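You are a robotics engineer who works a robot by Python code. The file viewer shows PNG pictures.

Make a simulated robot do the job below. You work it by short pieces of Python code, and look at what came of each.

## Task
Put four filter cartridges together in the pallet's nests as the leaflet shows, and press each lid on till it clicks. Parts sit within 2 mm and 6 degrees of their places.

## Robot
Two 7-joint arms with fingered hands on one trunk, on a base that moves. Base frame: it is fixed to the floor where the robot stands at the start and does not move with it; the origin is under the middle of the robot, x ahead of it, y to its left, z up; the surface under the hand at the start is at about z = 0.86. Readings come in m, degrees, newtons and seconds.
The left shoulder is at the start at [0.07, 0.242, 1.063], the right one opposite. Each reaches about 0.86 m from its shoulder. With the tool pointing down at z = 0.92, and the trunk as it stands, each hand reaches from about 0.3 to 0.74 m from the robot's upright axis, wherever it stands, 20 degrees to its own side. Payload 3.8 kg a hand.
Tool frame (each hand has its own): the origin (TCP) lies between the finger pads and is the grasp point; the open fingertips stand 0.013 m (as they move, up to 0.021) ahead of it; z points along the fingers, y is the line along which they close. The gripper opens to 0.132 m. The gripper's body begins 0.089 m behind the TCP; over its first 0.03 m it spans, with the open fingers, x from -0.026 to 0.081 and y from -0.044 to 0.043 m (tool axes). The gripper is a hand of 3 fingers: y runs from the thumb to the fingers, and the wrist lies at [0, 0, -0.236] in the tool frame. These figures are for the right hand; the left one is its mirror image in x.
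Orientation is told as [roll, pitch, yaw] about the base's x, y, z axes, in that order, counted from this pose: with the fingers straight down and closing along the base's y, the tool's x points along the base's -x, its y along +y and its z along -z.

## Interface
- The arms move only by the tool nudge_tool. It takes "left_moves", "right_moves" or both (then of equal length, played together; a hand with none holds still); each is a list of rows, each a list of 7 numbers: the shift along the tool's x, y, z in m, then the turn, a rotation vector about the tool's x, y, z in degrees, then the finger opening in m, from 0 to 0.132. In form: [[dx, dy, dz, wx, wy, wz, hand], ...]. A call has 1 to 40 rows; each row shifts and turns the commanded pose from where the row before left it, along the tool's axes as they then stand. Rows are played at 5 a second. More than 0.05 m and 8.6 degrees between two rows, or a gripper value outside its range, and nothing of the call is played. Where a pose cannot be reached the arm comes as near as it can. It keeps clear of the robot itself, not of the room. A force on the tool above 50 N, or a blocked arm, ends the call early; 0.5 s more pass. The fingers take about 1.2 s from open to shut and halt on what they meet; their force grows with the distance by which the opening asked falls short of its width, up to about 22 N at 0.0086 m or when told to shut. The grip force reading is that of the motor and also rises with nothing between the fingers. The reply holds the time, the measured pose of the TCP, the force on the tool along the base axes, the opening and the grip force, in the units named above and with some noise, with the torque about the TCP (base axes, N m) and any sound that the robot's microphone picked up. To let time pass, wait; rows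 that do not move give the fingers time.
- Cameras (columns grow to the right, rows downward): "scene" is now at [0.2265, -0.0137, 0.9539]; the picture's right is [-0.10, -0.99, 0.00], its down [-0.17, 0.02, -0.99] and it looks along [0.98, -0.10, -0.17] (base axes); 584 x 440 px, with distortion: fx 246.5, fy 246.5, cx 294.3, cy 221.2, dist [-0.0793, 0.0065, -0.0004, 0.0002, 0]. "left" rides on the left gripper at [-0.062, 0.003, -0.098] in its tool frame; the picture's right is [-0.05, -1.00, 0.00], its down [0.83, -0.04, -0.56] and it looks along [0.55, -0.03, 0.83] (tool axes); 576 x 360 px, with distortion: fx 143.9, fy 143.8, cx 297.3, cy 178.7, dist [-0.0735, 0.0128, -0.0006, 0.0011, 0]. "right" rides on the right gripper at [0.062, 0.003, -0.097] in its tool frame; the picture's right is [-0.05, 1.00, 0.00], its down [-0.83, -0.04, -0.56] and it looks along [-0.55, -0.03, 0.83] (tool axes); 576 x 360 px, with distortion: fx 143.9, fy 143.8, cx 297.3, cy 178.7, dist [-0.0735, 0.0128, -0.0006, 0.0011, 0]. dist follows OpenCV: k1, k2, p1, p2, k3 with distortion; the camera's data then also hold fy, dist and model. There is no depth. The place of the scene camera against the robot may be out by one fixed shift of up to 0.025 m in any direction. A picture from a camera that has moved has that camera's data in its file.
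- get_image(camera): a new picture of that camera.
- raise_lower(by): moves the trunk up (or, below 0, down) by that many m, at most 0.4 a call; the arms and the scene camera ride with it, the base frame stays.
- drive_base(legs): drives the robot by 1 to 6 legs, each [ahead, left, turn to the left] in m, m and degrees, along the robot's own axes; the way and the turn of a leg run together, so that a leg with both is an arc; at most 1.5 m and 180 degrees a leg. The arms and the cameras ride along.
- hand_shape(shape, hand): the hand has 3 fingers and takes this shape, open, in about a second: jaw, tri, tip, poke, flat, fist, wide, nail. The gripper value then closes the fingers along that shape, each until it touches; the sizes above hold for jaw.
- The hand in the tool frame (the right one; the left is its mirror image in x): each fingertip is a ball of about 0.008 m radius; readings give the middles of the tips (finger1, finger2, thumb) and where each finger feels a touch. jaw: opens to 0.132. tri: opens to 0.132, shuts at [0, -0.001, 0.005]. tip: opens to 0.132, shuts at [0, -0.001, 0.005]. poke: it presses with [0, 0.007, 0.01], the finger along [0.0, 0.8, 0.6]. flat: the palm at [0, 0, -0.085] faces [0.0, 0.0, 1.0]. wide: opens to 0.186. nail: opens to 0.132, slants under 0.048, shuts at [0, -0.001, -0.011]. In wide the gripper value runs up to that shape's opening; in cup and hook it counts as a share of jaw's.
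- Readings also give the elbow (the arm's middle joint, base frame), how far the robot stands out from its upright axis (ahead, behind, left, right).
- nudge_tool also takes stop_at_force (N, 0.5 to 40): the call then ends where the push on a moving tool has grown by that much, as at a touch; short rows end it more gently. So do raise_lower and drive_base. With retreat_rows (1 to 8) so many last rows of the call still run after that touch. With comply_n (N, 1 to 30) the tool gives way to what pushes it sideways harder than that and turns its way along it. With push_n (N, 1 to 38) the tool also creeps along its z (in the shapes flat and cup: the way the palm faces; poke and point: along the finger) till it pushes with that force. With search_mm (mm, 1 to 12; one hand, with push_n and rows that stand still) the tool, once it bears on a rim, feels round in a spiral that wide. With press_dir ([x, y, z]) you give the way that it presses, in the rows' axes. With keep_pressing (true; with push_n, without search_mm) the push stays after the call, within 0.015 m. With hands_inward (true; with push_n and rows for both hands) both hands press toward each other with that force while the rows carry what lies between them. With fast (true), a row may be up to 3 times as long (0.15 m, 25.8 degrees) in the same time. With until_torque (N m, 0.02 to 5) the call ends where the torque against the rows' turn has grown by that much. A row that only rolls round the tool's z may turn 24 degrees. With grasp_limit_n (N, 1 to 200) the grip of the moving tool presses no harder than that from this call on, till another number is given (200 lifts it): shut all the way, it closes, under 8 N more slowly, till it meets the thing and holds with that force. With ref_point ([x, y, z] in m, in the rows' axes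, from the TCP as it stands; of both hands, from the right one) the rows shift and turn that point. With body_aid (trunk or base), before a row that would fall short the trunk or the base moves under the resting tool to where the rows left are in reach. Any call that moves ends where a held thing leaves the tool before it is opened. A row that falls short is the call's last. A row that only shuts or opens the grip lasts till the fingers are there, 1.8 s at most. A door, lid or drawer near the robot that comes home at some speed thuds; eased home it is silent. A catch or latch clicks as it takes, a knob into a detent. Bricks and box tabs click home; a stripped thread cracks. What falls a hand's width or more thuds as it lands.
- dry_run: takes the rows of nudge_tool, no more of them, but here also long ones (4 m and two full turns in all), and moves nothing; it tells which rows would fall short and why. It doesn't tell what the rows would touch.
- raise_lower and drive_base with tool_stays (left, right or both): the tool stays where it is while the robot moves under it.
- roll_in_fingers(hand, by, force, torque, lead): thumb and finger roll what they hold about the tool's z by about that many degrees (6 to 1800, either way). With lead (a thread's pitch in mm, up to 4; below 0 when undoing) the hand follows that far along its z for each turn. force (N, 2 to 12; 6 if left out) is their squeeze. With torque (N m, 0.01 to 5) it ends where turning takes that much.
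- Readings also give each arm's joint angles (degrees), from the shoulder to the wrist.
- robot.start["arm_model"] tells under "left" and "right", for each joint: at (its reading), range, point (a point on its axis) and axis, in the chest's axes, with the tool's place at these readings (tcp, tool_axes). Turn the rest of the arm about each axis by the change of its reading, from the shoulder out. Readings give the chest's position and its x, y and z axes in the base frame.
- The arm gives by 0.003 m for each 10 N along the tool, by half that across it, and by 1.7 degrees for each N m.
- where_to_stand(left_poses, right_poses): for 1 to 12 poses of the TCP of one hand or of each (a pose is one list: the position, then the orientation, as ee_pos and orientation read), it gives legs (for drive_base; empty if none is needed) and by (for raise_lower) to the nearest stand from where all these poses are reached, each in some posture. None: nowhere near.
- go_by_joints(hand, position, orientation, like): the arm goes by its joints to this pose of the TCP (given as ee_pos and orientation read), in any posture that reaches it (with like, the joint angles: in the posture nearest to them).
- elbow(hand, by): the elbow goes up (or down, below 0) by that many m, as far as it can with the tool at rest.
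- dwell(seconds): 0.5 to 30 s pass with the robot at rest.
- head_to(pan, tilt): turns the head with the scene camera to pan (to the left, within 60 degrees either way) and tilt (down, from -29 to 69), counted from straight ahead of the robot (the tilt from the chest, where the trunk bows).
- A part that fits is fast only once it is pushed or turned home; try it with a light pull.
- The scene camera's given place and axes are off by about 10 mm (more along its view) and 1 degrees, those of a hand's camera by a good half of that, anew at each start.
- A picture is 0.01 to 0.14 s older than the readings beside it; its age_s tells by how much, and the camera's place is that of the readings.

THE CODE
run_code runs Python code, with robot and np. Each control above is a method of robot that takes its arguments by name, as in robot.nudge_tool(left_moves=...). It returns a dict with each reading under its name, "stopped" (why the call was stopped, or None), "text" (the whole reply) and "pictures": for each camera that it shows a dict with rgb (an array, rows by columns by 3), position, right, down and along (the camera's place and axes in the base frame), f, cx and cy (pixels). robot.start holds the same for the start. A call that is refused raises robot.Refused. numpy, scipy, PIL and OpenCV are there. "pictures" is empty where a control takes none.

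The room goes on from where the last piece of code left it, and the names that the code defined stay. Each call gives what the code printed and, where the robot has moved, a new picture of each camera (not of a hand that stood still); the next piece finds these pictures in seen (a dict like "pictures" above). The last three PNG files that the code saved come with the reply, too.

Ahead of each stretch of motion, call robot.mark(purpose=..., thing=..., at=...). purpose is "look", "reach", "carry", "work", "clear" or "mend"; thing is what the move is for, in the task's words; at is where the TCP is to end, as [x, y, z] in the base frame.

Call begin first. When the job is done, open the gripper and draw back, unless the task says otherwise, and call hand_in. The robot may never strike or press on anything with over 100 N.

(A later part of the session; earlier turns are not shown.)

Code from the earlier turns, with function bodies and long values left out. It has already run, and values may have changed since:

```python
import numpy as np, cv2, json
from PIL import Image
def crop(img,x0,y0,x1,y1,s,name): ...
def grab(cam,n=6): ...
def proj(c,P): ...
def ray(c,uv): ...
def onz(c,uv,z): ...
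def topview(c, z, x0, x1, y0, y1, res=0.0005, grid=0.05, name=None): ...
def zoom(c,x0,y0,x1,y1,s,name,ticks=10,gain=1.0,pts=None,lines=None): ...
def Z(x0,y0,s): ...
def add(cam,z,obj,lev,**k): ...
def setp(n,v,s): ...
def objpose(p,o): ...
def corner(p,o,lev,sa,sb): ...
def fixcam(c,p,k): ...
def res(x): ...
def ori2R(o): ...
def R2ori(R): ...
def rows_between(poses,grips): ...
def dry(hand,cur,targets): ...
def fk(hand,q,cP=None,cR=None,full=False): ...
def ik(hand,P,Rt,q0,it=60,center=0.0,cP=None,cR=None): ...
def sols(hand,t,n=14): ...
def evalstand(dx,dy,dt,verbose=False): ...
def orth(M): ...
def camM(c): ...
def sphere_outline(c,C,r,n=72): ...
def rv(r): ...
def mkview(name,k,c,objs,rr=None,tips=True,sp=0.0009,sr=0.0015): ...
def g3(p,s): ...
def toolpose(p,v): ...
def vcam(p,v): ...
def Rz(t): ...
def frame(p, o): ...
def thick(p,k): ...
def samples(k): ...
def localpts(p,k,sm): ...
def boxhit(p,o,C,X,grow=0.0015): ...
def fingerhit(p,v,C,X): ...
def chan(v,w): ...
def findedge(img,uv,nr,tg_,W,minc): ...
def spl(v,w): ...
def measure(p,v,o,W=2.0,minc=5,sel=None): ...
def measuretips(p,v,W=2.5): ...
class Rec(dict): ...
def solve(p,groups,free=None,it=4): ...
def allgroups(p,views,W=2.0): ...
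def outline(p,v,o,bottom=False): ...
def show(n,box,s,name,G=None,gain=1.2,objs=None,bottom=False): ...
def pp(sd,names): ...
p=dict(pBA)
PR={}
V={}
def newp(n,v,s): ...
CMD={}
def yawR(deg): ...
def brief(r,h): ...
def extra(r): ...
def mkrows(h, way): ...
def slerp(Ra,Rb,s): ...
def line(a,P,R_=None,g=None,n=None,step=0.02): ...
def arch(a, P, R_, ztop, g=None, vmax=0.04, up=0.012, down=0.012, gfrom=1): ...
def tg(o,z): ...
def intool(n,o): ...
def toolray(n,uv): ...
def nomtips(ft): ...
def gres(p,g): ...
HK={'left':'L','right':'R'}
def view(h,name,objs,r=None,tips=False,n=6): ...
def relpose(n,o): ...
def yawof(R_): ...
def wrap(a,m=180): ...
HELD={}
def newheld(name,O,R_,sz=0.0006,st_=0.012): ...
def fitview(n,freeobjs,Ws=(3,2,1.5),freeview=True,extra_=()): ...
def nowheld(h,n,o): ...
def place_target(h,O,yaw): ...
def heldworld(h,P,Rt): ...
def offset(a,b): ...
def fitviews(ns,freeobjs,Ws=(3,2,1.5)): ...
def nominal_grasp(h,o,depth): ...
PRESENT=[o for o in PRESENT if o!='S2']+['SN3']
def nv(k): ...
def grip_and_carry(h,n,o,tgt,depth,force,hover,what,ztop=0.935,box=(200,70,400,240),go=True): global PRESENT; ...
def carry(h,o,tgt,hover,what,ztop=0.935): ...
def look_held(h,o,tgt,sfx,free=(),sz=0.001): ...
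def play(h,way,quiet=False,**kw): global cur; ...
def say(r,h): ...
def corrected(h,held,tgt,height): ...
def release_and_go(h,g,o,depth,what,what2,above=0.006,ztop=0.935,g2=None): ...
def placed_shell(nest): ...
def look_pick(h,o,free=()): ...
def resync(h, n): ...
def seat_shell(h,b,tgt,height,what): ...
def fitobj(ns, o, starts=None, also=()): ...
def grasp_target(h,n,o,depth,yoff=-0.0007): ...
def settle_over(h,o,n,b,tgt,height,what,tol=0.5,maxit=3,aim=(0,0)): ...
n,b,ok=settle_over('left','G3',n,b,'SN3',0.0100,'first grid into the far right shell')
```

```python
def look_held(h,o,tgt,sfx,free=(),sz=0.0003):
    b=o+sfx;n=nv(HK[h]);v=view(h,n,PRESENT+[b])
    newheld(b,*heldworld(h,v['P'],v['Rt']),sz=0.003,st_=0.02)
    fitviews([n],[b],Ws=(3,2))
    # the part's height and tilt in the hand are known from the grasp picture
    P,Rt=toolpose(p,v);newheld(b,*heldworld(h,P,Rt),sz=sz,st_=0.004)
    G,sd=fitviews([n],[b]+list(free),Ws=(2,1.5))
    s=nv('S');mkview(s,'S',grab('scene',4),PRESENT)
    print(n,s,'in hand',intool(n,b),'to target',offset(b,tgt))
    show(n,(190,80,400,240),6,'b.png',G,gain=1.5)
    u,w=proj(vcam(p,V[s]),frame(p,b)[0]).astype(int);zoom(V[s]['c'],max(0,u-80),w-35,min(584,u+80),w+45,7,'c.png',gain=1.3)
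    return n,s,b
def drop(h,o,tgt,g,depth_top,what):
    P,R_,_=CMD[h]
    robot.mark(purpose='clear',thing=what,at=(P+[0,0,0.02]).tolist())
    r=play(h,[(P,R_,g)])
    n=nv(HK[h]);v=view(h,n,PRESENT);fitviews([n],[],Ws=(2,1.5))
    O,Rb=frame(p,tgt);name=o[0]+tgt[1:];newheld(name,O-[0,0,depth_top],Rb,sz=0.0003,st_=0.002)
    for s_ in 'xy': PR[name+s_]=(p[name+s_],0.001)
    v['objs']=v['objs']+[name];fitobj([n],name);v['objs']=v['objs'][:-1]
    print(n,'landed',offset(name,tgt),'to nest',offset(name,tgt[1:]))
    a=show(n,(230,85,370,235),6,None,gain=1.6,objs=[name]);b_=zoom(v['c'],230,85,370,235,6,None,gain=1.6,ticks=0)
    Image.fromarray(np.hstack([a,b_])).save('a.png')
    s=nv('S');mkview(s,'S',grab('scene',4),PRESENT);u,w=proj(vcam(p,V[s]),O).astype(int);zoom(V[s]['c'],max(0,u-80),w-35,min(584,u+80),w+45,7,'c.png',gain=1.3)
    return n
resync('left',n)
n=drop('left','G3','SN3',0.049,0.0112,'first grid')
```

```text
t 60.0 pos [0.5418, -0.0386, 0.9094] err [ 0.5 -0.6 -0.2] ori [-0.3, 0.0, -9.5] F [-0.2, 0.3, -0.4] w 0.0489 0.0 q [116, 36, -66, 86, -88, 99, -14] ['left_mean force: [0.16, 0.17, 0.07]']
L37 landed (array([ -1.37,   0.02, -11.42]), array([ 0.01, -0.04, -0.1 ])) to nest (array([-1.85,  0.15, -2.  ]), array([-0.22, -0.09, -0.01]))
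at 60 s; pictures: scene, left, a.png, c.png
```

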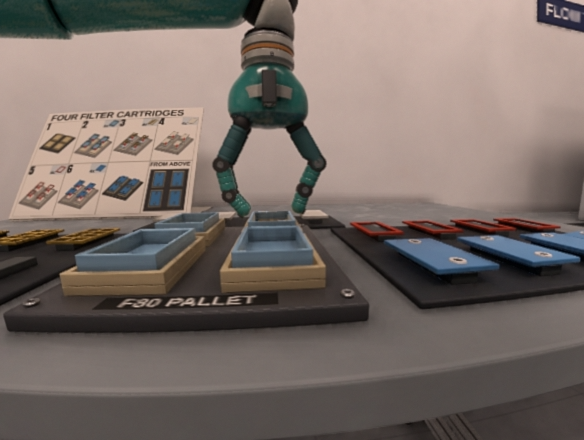

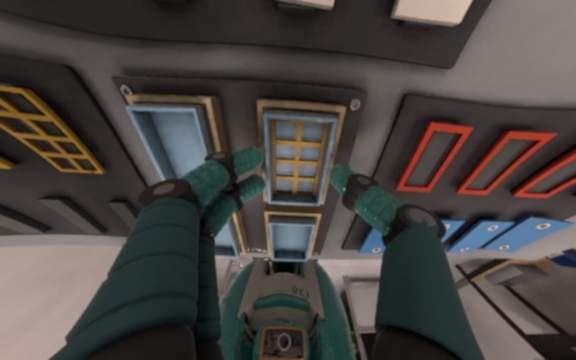

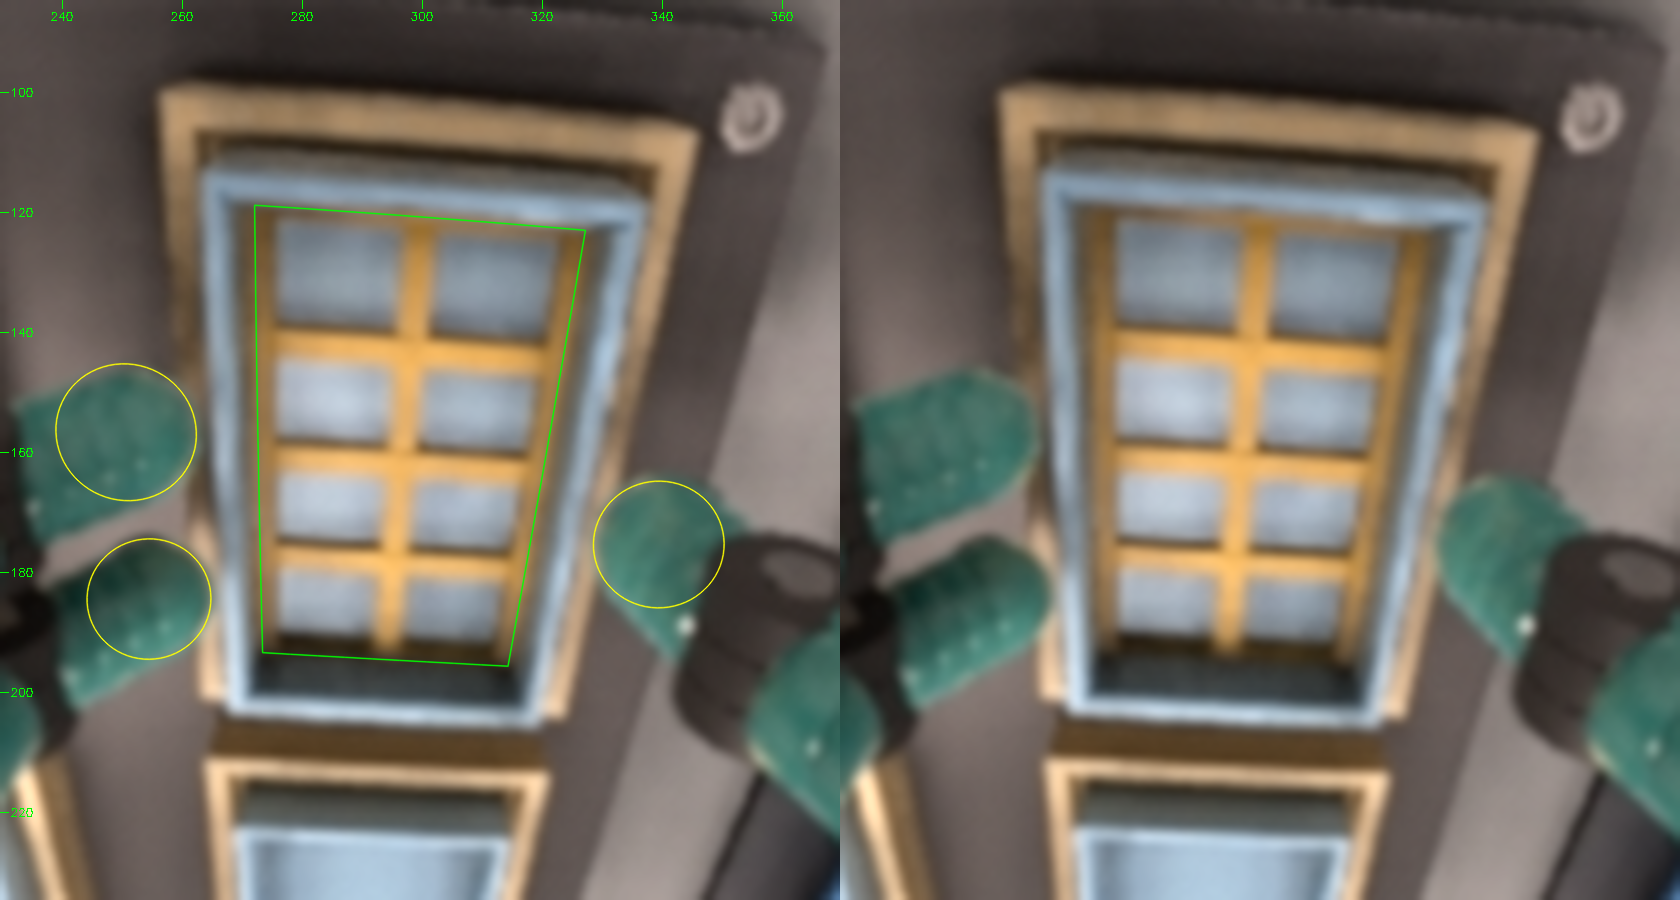

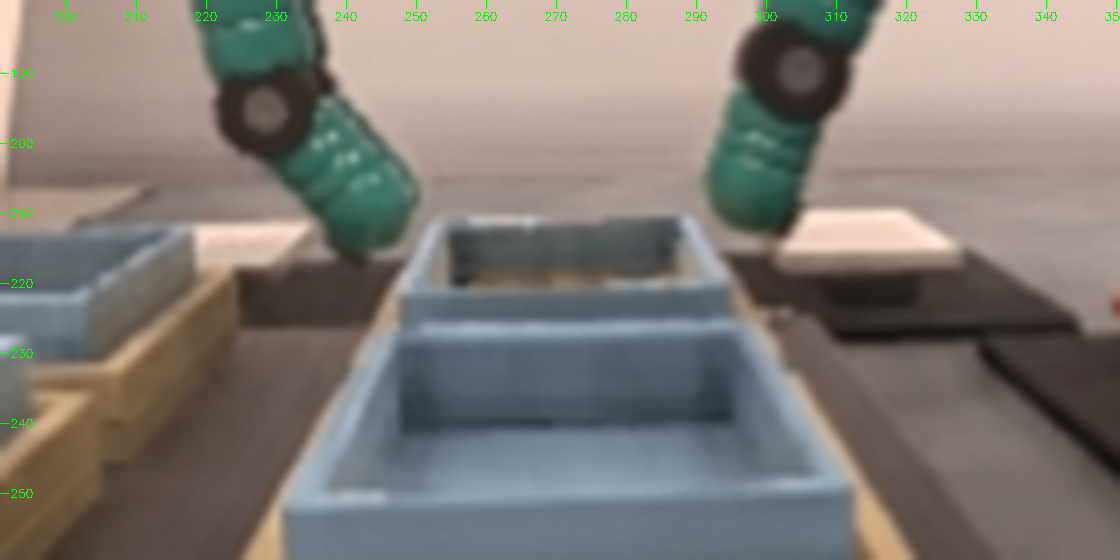

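```python
def local_top(n,o,dz,res=0.0001,ha=0.05,hb=0.035):
    c=vcam(p,V[n]);O,R_=frame(p,o);a=np.arange(ha,-ha-1e-9,-res);b=np.arange(hb,-hb-1e-9,-res);A,B=np.meshgrid(a,b,indexing='ij')
    uv=proj(c,O+np.stack([A,B,np.full_like(A,dz)],-1)@R_.T).astype(np.float32)
    return cv2.remap(c['f32'].astype(np.float32),uv[...,0],uv[...,1],cv2.INTER_CUBIC),a,b
def bars(n,o,dz):
    im,a,b=local_top(n,o,dz);Y=im[...,0]-im[...,2]
    pa=Y[:,(np.abs(b)>0.005)&(np.abs(b)<0.014)].mean(1);pb=Y[(np.abs(np.abs(a)-0.009)<0.004)].mean(0);out=[]
    for prof,x,cs in((pa,a,(-0.018,0,0.018)),(pb,b,(0,))):
        for c0 in cs:
            m=np.abs(x-c0)<0.006;w=prof[m];w=np.clip(w-(w.max()+w.min())/2,0,None);out.append((w*x[m]).sum()/w.sum()*1e3)
    return np.round(out,2)
print('on its pedestal',bars('L30','G3',0),'in the shell',bars('L37','SN3',-0.0112))
ims=[]
for n_,o,dz in(('L30','G3',0),('L37','SN3',-0.0112)):
    im,a,b=local_top(n_,o,dz);im=np.ascontiguousarray(np.clip(im*1.6,0,255).astype(np.uint8));cv2.rectangle(im,(350-210,500-360),(350+210,500+360),(0,255,0),1);cv2.drawMarker(im,(350,500),(255,0,0),0,30);ims.append(im)
Image.fromarray(np.hstack(ims)).save('a.png')
```

```text
on its pedestal [-16.87   0.03  17.08   0.  ] in the shell [-1.724e+01  1.000e-02  1.705e+01  1.000e-02]
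at 60 s; pictures: a.png
```

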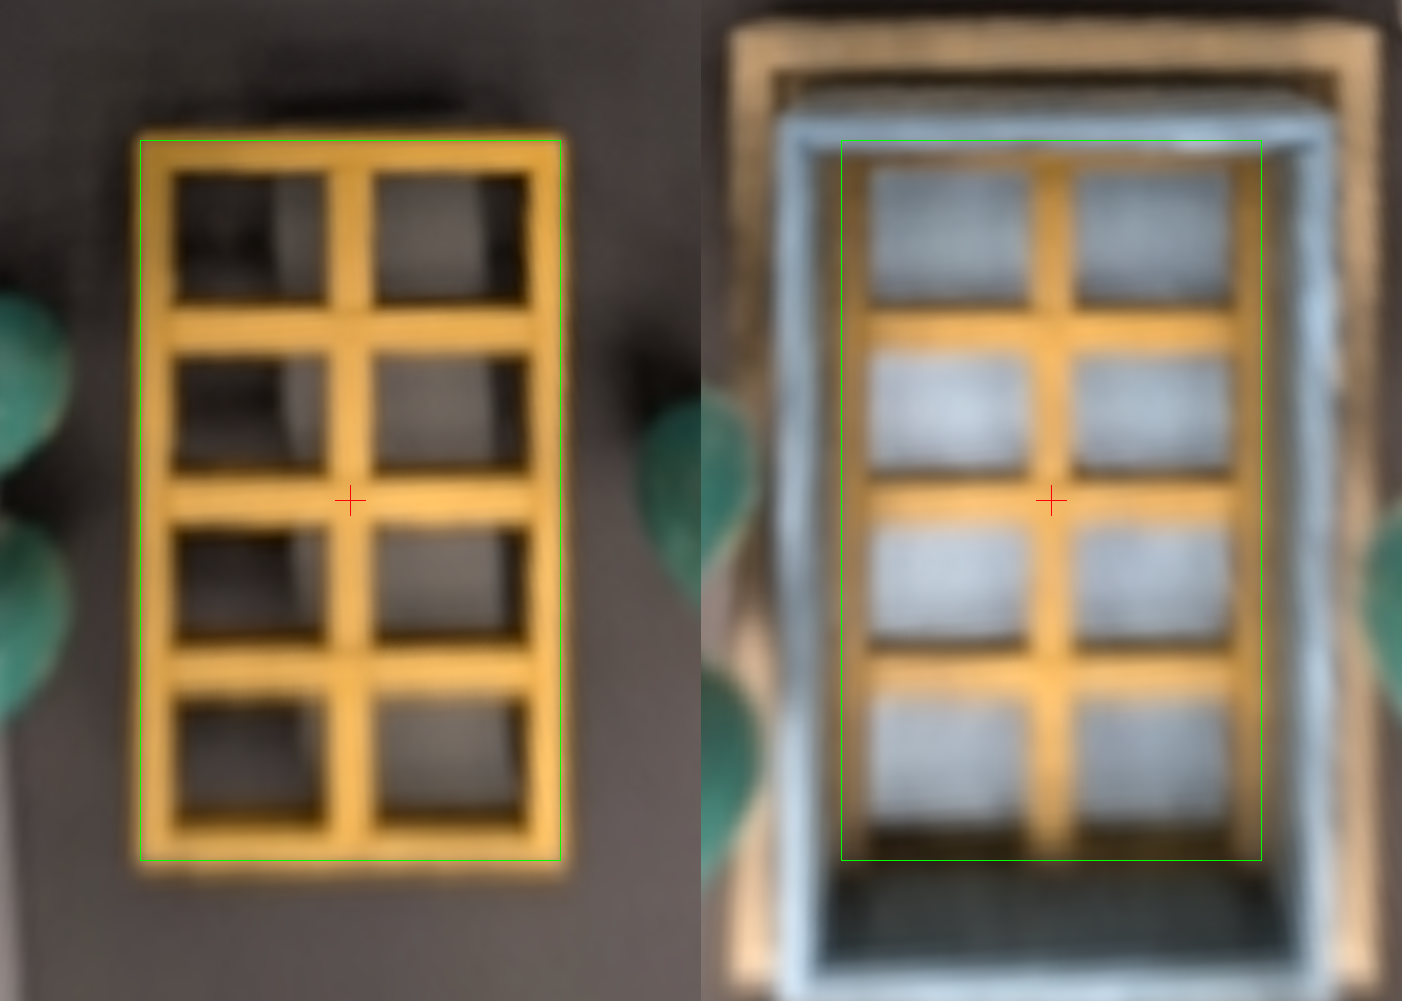

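```python
def goto_pick(h,o,depth,g,what,above=0.002,ztop=0.93):
    Pg,Rg=nominal_grasp(h,o,depth)
    robot.mark(purpose='reach',thing=what,at=Pg.tolist())
    way=arch(CMD[h],Pg+[0,0,above],Rg,ztop,up=0.012,down=0.016,g=g,gfrom=1);way.append(way[-1])
    play(h,way);n,s=look_pick(h,o);resync(h,n);return n
def fetch(h,o,tgt,depth,g,force,rel,what,what2,ztop=0.93):
    n=goto_pick(h,o,depth,g,what,ztop=ztop)
    d,a=intool(n,o);assert abs(d[0])<4 and abs(d[1])<4 and abs(a[2])<3,(d,a)
    grip_and_carry(h,n,o,tgt,depth,force,0,what,go=False)
    hz=HELD[h][0][2];assert abs(hz-(0.0046-depth))<0.002,hz
    height=rel-hz
    n,s,b=carry(h,o,tgt,height+0.002,what2,ztop)
    return settle_over(h,o,n,b,tgt,height,what2)
n,b,ok=fetch('left','G2','SN2',0.0011,0.056,4,0.0138,'second support grid','second grid into the far left shell');print(ok)
```

```text
t 63.6 pos [0.6205, 0.3484, 0.8831] err [-0.3  1.3  0.2] ori [0.2, 0.3, -8.9] F [-0.5, 0.1, 0.4] w 0.0559 0.1 q [93, 87, -59, 96, -84, 92, -57] []
L39 S40 G2 in tool (array([-1.  , -0.79,  5.39]), array([ 0.18, -0.33,  0.11]))
t 65.3 pos [0.6179, 0.3483, 0.8819] err [-2.1  0.6  1. ] ori [0.2, 0.3, -8.9] F [0.1, -0.9, 0.3] w 0.0392 3.6 q [93, 88, -59, 96, -84, 92, -57] ['left_mean force: [-0.1, -0.05, 0.09]', 'left_touch: [[-0.0116, 0.021, 0.0053], [0.0106, 0.0211, 0.005], [-0.0004, -0.0207, 0.0041]]']
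in hand (array([-1.18, -0.92,  3.25]), array([ 0.08, -0.7 , -0.06]))
t 68.4 pos [0.5597, 0.0562, 0.9095] err [ 1.1 -0.2 -1.6] ori [0.0, -0.1, -10.4] F [-0.1, 0.0, -0.7] w 0.0391 4.1 q [111, 51, -64, 97, -86, 99, -19] ['left_touch: [[-0.0121, 0.0218, 0.0057], [0.0123, 0.0212, 0.0054], [0.0, -0.0201, 0.0041]]']
L42 S43 in hand (array([-1.34, -0.87,  3.49]), array([ 0.07, -0.38, -0.1 ])) to target (array([ 0.71,  0.2 , 10.79]), array([-0.13, -0.35,  0.23]))
step [-0.71 -0.2   0.  ] 0
t 68.9 pos [0.5577, 0.0567, 0.9096] err [-0.7  0.4 -0. ] ori [-0.1, -0.1, -10.4] F [0.2, -0.1, 0.3] w 0.0391 4.0 q [111, 51, -64, 97, -86, 99, -19] ['left_touch: [[-0.012, 0.0212, 0.0053], [0.0127, 0.0207, 0.0049], [-0.0004, -0.0213, 0.0041]]']
L44 S45 in hand (array([-1.32, -0.84,  3.51]), array([ 0.07, -0.36, -0.07])) to target (array([-0.3 ,  0.17, 11.21]), array([-0.16, -0.36,  0.19]))
True
at 69 s; pictures: scene, left, a.png, b.png, c.png
```

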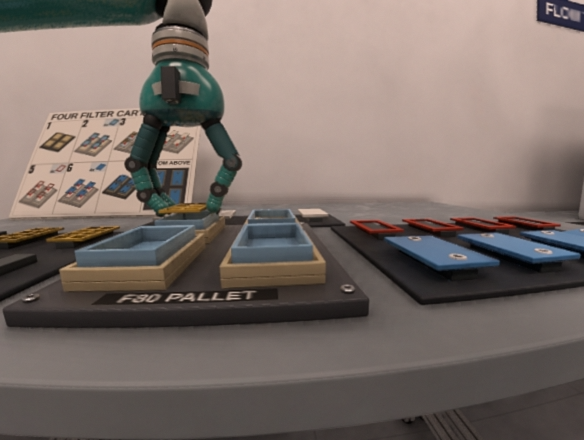

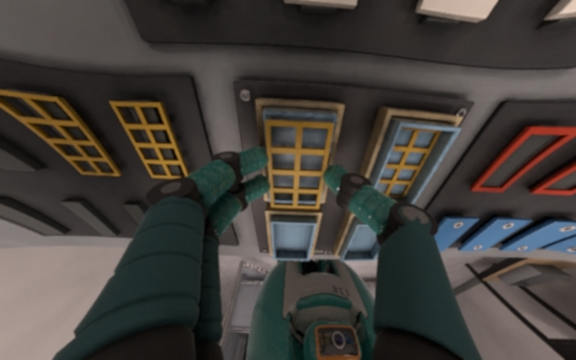

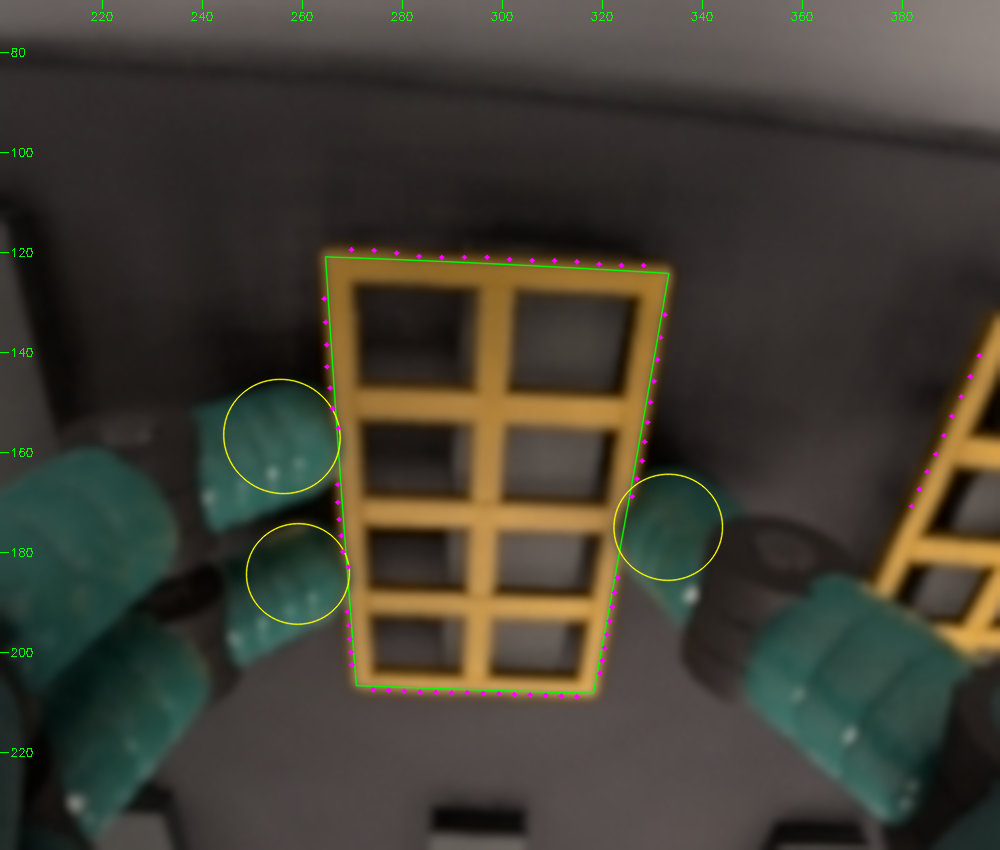

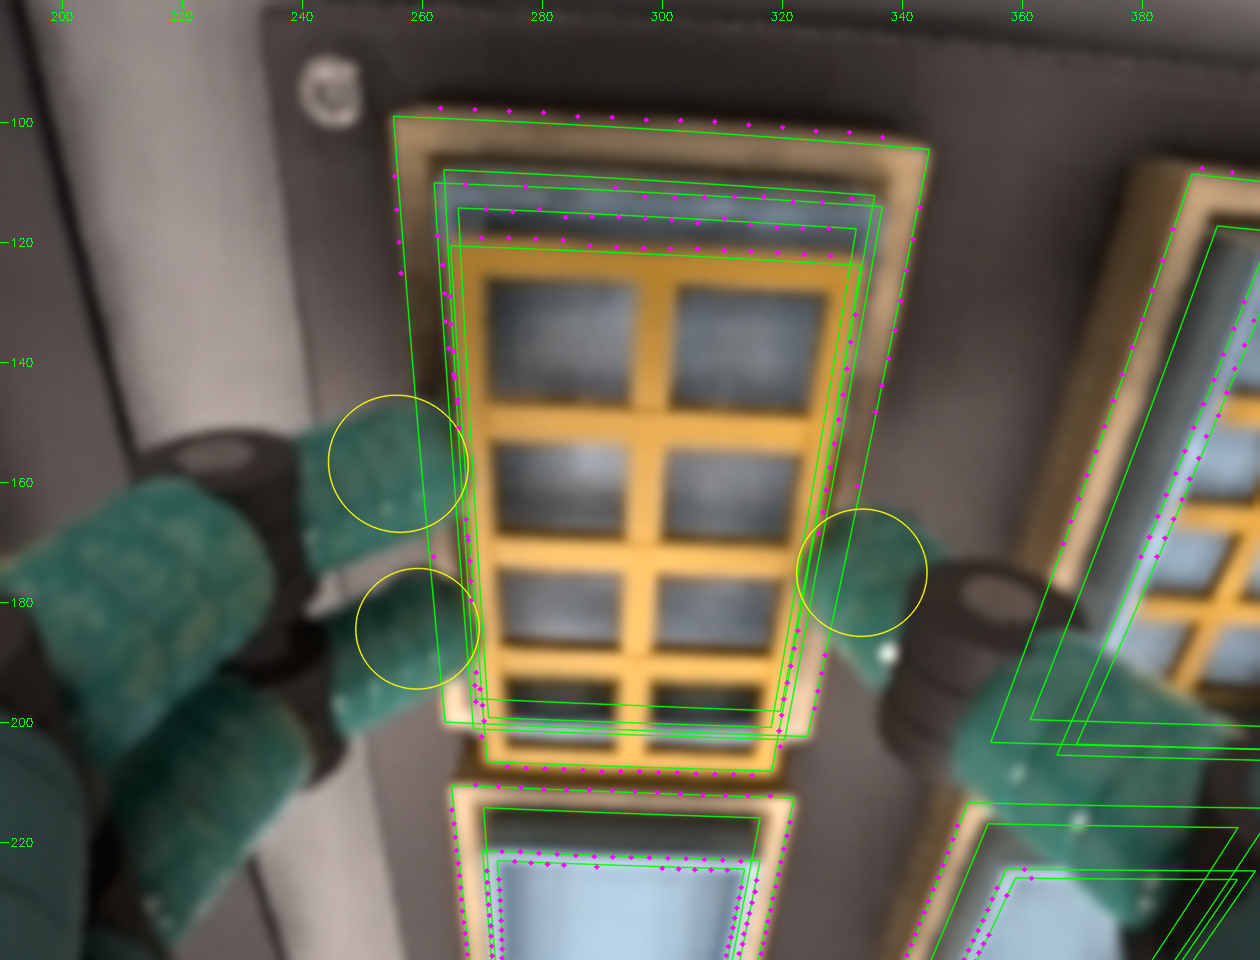

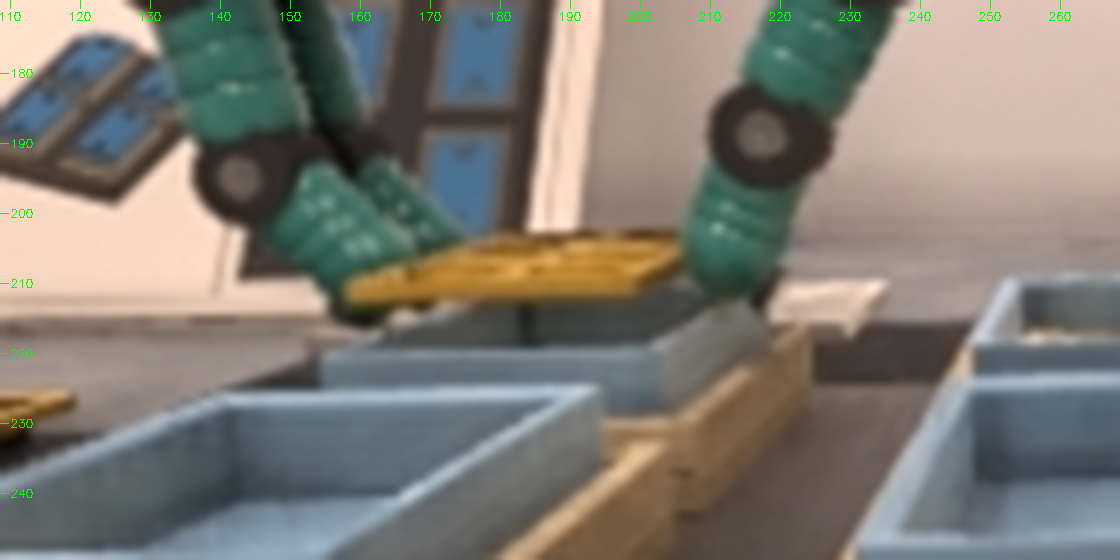

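```python
DROPS={}
def drop(h,n0,o,tgt,g,depth_top,what,name='d.png'):
    resync(h,n0);P,R_,_=CMD[h]
    robot.mark(purpose='clear',thing=what,at=(P+[0,0,0.02]).tolist())
    r=play(h,[(P,R_,g)])
    n=nv(HK[h]);v=view(h,n,PRESENT);fitviews([n],[tgt],Ws=(2,1.5));resync(h,n);DROPS[o[0]+tgt[1:]]=n
    im,a,b=local_top(n,tgt,-depth_top,res=0.000125);im=np.ascontiguousarray(np.clip(im*1.5,0,255).astype(np.uint8))
    cv2.rectangle(im,(280-168,400-288),(280+168,400+288),(0,255,0),1);cv2.drawMarker(im,(280,400),(255,0,0),0,30)
    S=grab('scene',4);u,w=proj(S,frame(p,tgt)[0]).astype(int);sc=zoom(S,max(0,u-70),w-65,max(0,u-70)+140,w+35,8,None,gain=1.3,ticks=0)
    pic=np.hstack([im[:800],sc]);Image.fromarray(pic).save(name)
    print(n,'shell to nest',offset(tgt,tgt[1:]))
    return n,pic
def gridok(n,tgt):
    q=bars(n,tgt,-0.0112);print('grid bars',q)
    return abs(q[:3].mean())<1 and abs(q[3])<1 and abs(q[2]-q[0]-34.1)<0.8
n,pic=drop('left',n,'G2','SN2',0.049,0.0112,'second grid')
if gridok(n,'SN2'):
    n,b,ok=fetch('left','G1','SN1',0.0011,0.056,4,0.0138,'third support grid','third grid into the near right shell');print(ok)
    Image.fromarray(pic).save('d.png')
```

```text
t 70.0 pos [0.5577, 0.0569, 0.9095] err [-0.5  0.4 -0.5] ori [-0.1, -0.1, -10.4] F [-0.1, -0.4, -0.4] w 0.0476 0.1 q [111, 51, -64, 97, -86, 99, -19] ['left_mean force: [0.02, -0.04, 0.19]']
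L46 shell to nest (array([0.57, 0.  , 9.14]), array([0.01, 0.1 , 0.31]))
grid bars [-17.82  -0.57  16.53   0.  ]
t 72.6 pos [0.6036, 0.2641, 0.8851] err [-0.7  0.7  2.2] ori [-0.1, 0.0, -10.4] F [0.5, 0.0, -0.2] w 0.0553 0.0 q [96, 79, -59, 101, -85, 94, -45] []
L47 S48 G1 in tool (array([-1.  , -1.44,  6.91]), array([ 0.02, -0.13,  0.45]))
t 74.4 pos [0.6008, 0.2632, 0.8806] err [-2.7 -0.4 -0.3] ori [-0.1, -0.1, -10.4] F [0.9, 0.0, -0.2] w 0.0392 4.5 q [96, 79, -59, 102, -86, 94, -44] ['left_mean force: [-0.01, 0.13, 0.24]', 'left_touch: [[-0.0118, 0.0218, 0.0051], [0.0127, 0.0221, 0.005], [-0.0001, -0.0222, 0.0037]]']
in hand (array([-1.1 , -0.36,  2.68]), array([ 0.35, -0.06,  0.19]))
t 77.7 pos [0.4334, -0.0182, 0.9115] err [ 0.8 -0.2  0.3] ori [-0.1, -0.1, -10.4] F [-0.1, -0.2, 0.3] w 0.0391 4.4 q [115, 39, -65, 110, -84, 98, 7] ['left_touch: [[-0.0113, 0.0217, 0.0049], [0.0118, 0.0209, 0.0051], [0.0001, -0.0214, 0.0038]]']
L50 S51 in hand (array([-1.35, -0.45,  3.05]), array([ 0.39,  0.42, -0.1 ])) to target (array([ 0.54, -0.13, 12.81]), array([-0.49,  0.46,  0.43]))
step [-0.54  0.   -1.69] 0
t 78.2 pos [0.4332, -0.018, 0.9099] err [ 0.9 -0.   0.3] ori [-0.1, -0.1, -10.4] F [-0.1, 0.9, 0.1] w 0.0391 3.9 q [115, 39, -65, 110, -84, 98, 7] ['left_touch: [[-0.0121, 0.0216, 0.005], [0.0113, 0.0212, 0.0046], [-0.0003, -0.0213, 0.0039]]']
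L52 S53 in hand (array([-1.29, -0.41,  3.05]), array([0.35, 0.36, 0.05])) to target (array([ 0.61, -0.06, 10.42]), array([-0.45,  0.4 ,  0.28]))
step [-0.43  0.    0.7 ] 0
t 78.7 pos [0.4331, -0.0181, 0.91] err [ 0.6 -0.1  0.4] ori [-0.1, -0.1, -10.4] F [-0.7, 0.9, 0.1] w 0.0391 3.9 q [115, 39, -65, 110, -84, 98, 7] ['left_touch: [[-0.0118, 0.0203, 0.005], [0.0111, 0.0213, 0.0052], [0.0002, -0.0211, 0.0028]]']
L54 S55 in hand (array([-1.28, -0.41,  3.05]), array([0.36, 0.35, 0.02])) to target (array([ 0.44, -0.11, 10.45]), array([-0.47,  0.4 ,  0.29]))
True
at 79 s; pictures: scene, left, b.png, c.png, d.png
```

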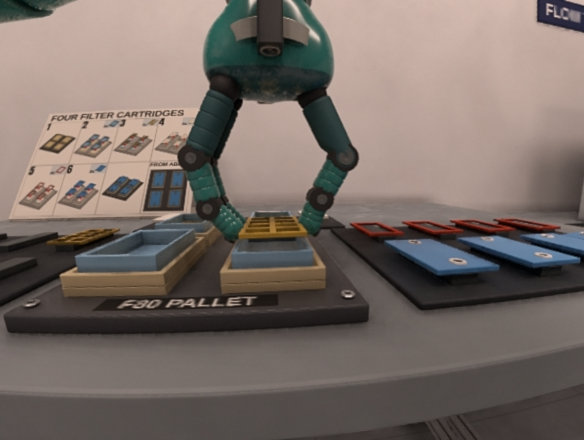

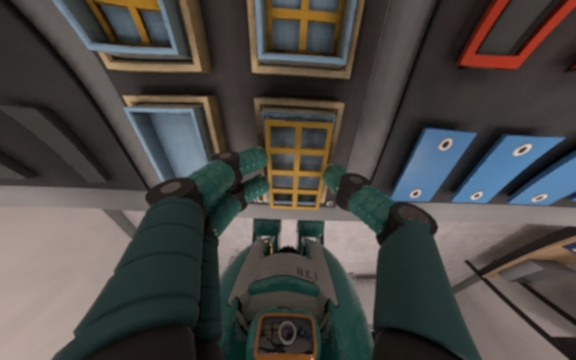

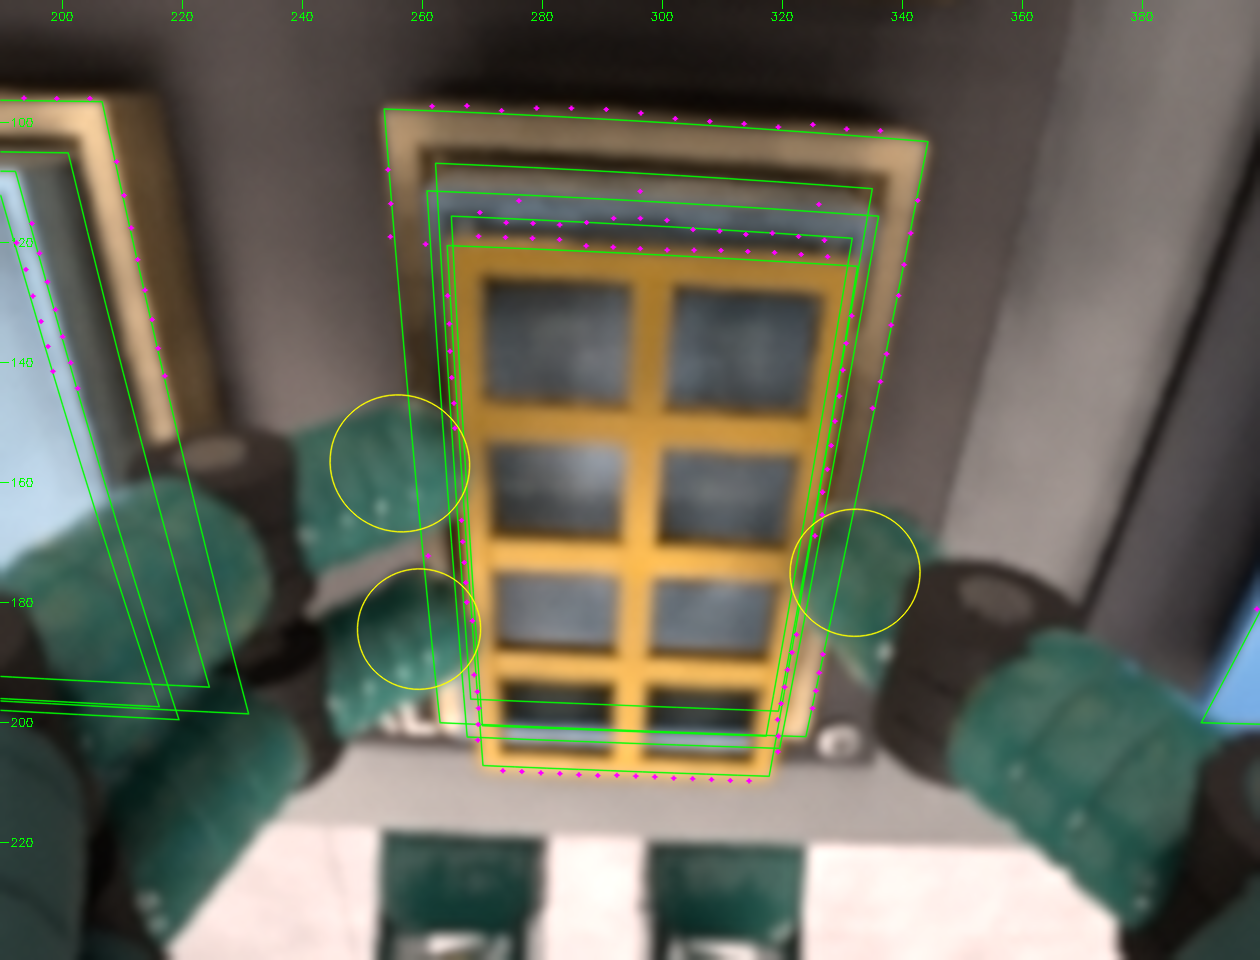

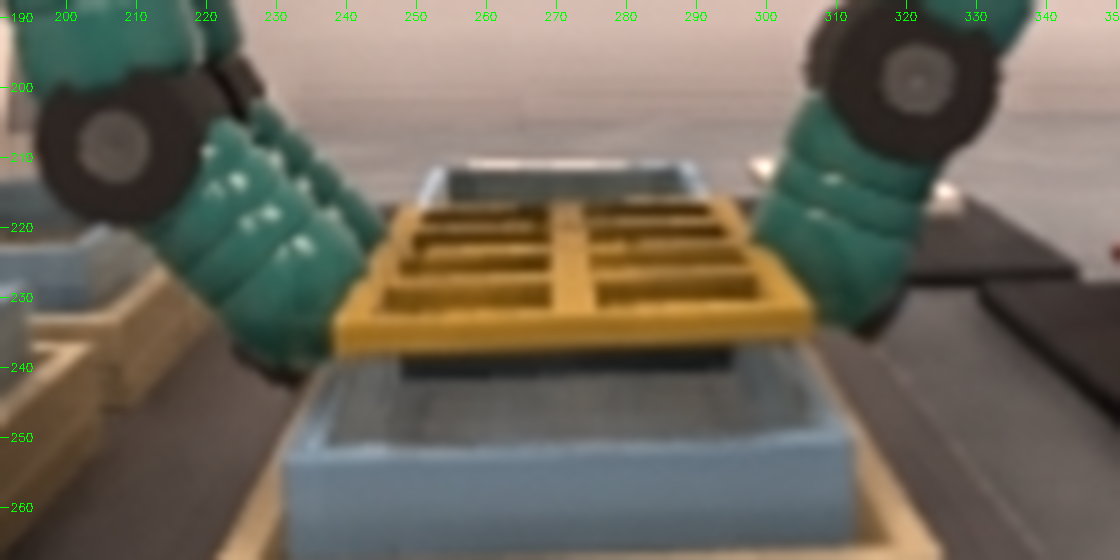

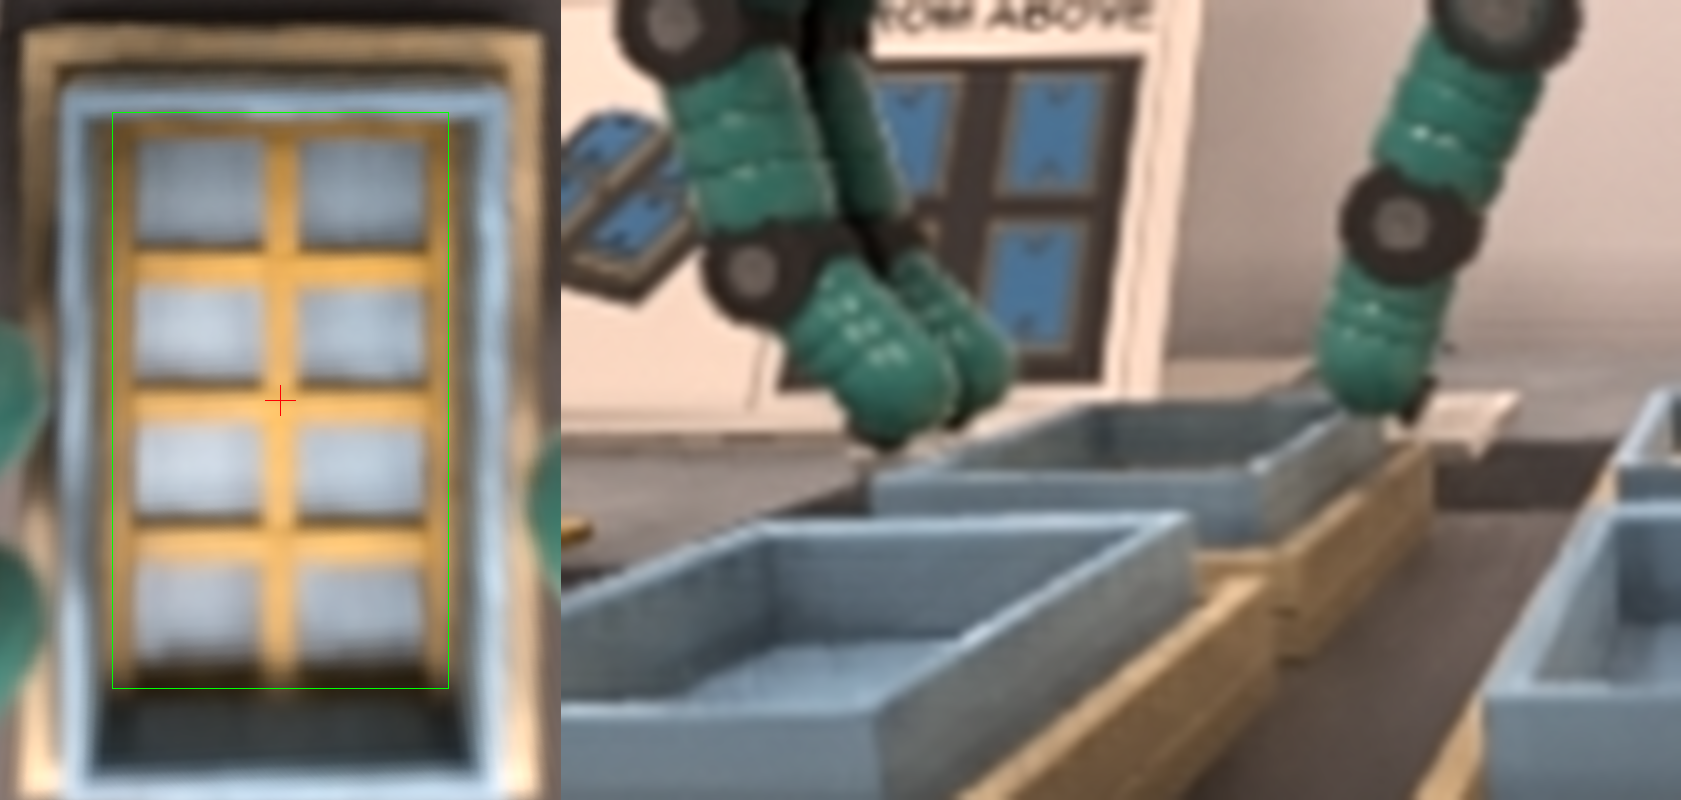

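```python
def settle_over(h,o,n,b,tgt,height,what,tol=0.6,maxit=3):
    aim=-0.4*offset(tgt,tgt[1:])[0][:2]
    for it,sfx in enumerate('cdef'[:maxit]):
        d,a=offset(b,tgt);d=d-np.r_[aim,0];dz=d[2]-height*1e3
        if max(abs(d[0]),abs(d[1]))<tol and abs(a[2])<0.7 and -1.5<dz<1.2: return n,b,True
        resync(h,n)
        Oa,Ra=frame(p,b);Ob,Rb=frame(p,tgt);Pc,Rc,g=CMD[h]
        step=np.array([-d[0],-d[1],-dz])*1e-3
        step[:2][np.abs(step[:2])<0.00025]=0
        if step[2]>-0.0005: step[2]=0
        dy=-a[2] if abs(a[2])>0.5 else 0
        Pn=Pc+Rb@step;Rn=Rz(np.radians(dy))@Rc
        robot.mark(purpose='carry',thing=what,at=Pn.tolist());print('step',(step*1e3).round(2),round(dy,2))
        play(h,[(Pn,Rn,0.0),(Pn,Rn,0.0)])
        n,s,b=look_held(h,o,tgt,sfx)
    d,a=offset(b,tgt);d=d-np.r_[aim,0]
    return n,b,max(abs(d[0]),abs(d[1]))<tol+0.1 and abs(a[2])<0.8
n,pic=drop('left',n,'G1','SN1',0.049,0.0112,'third grid')
if gridok(n,'SN1'):
    n,b,ok=fetch('left','G0','SN0',0.0011,0.056,4,0.0138,'fourth support grid','fourth grid into the near left shell');print(ok)
    Image.fromarray(pic).save('d.png')
```

```text
t 79.7 pos [0.4331, -0.0181, 0.9101] err [ 0.3 -0.   1.2] ori [-0.1, -0.1, -10.4] F [0.0, 0.4, -0.3] w 0.048 0.0 q [115, 39, -65, 110, -84, 98, 7] ['left_mean force: [-0.07, 0.04, 0.01]']
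L56 shell to nest (array([-0.9 ,  0.42,  8.89]), array([ 0.01,  0.06, -0.  ]))
grid bars [-17.     0.19  17.3   -0.1 ]
t 82.5 pos [0.5878, 0.1869, 0.8834] err [-1.6  2.2  0.5] ori [0.0, 0.0, -10.4] F [0.5, -0.6, -0.4] w 0.0555 0.1 q [100, 69, -60, 103, -87, 96, -33] []
L57 S58 G0 in tool (array([-1.28, -1.84,  6.82]), array([-0.04, -0.06,  0.42]))
t 84.4 pos [0.5895, 0.1836, 0.8802] err [-0.3 -1.6 -0.7] ori [0.0, -0.1, -10.4] F [-0.1, 0.5, -0.1] w 0.0396 4.1 q [100, 69, -60, 102, -88, 96, -33] ['left_mean force: [0.06, 0.15, 0.5]', 'left_touch: [[-0.0113, 0.0213, 0.0051], [0.0114, 0.0206, 0.0059], [-0.0002, -0.021, 0.0045]]']
in hand (array([ 0.34, -0.43,  2.77]), array([ 0.51, -0.55, -0.13]))
t 86.8 pos [0.4528, 0.0723, 0.9108] err [ 0.  -3.6 -0.4] ori [0.0, 0.2, -10.9] F [0.6, 0.4, -0.1] w 0.0394 3.4 q [110, 56, -62, 120, -81, 98, 0] ['left_touch: [[-0.0124, 0.0204, 0.0057], [0.0114, 0.0211, 0.0045], [0.0004, -0.0211, 0.0039]]']
L60 S61 in hand (array([ 0.06, -0.72,  2.71]), array([ 0.6 , -0.55, -0.35])) to target (array([ 1.29, -2.65, 11.54]), array([-0.56, -0.42,  0.12]))
step [-1.3   2.71 -0.51] 0
t 87.5 pos [0.4531, 0.0766, 0.9093] err [0.5 0.3 0.1] ori [-0.1, 0.2, -10.9] F [0.4, 1.1, 1.0] w 0.0394 4.2 q [110, 56, -62, 121, -81, 98, 0] ['left_touch: [[-0.012, 0.0212, 0.0045], [0.0109, 0.0211, 0.0054], [-0.0003, -0.0212, 0.0037]]']
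L62 S63 in hand (array([ 0.38, -0.56,  3.31]), array([ 0.56, -0.28, -0.16])) to target (array([-0.41,  0.35, 10.52]), array([-0.58, -0.12, -0.05]))
True
at 88 s; pictures: scene, left, b.png, c.png, d.png
```

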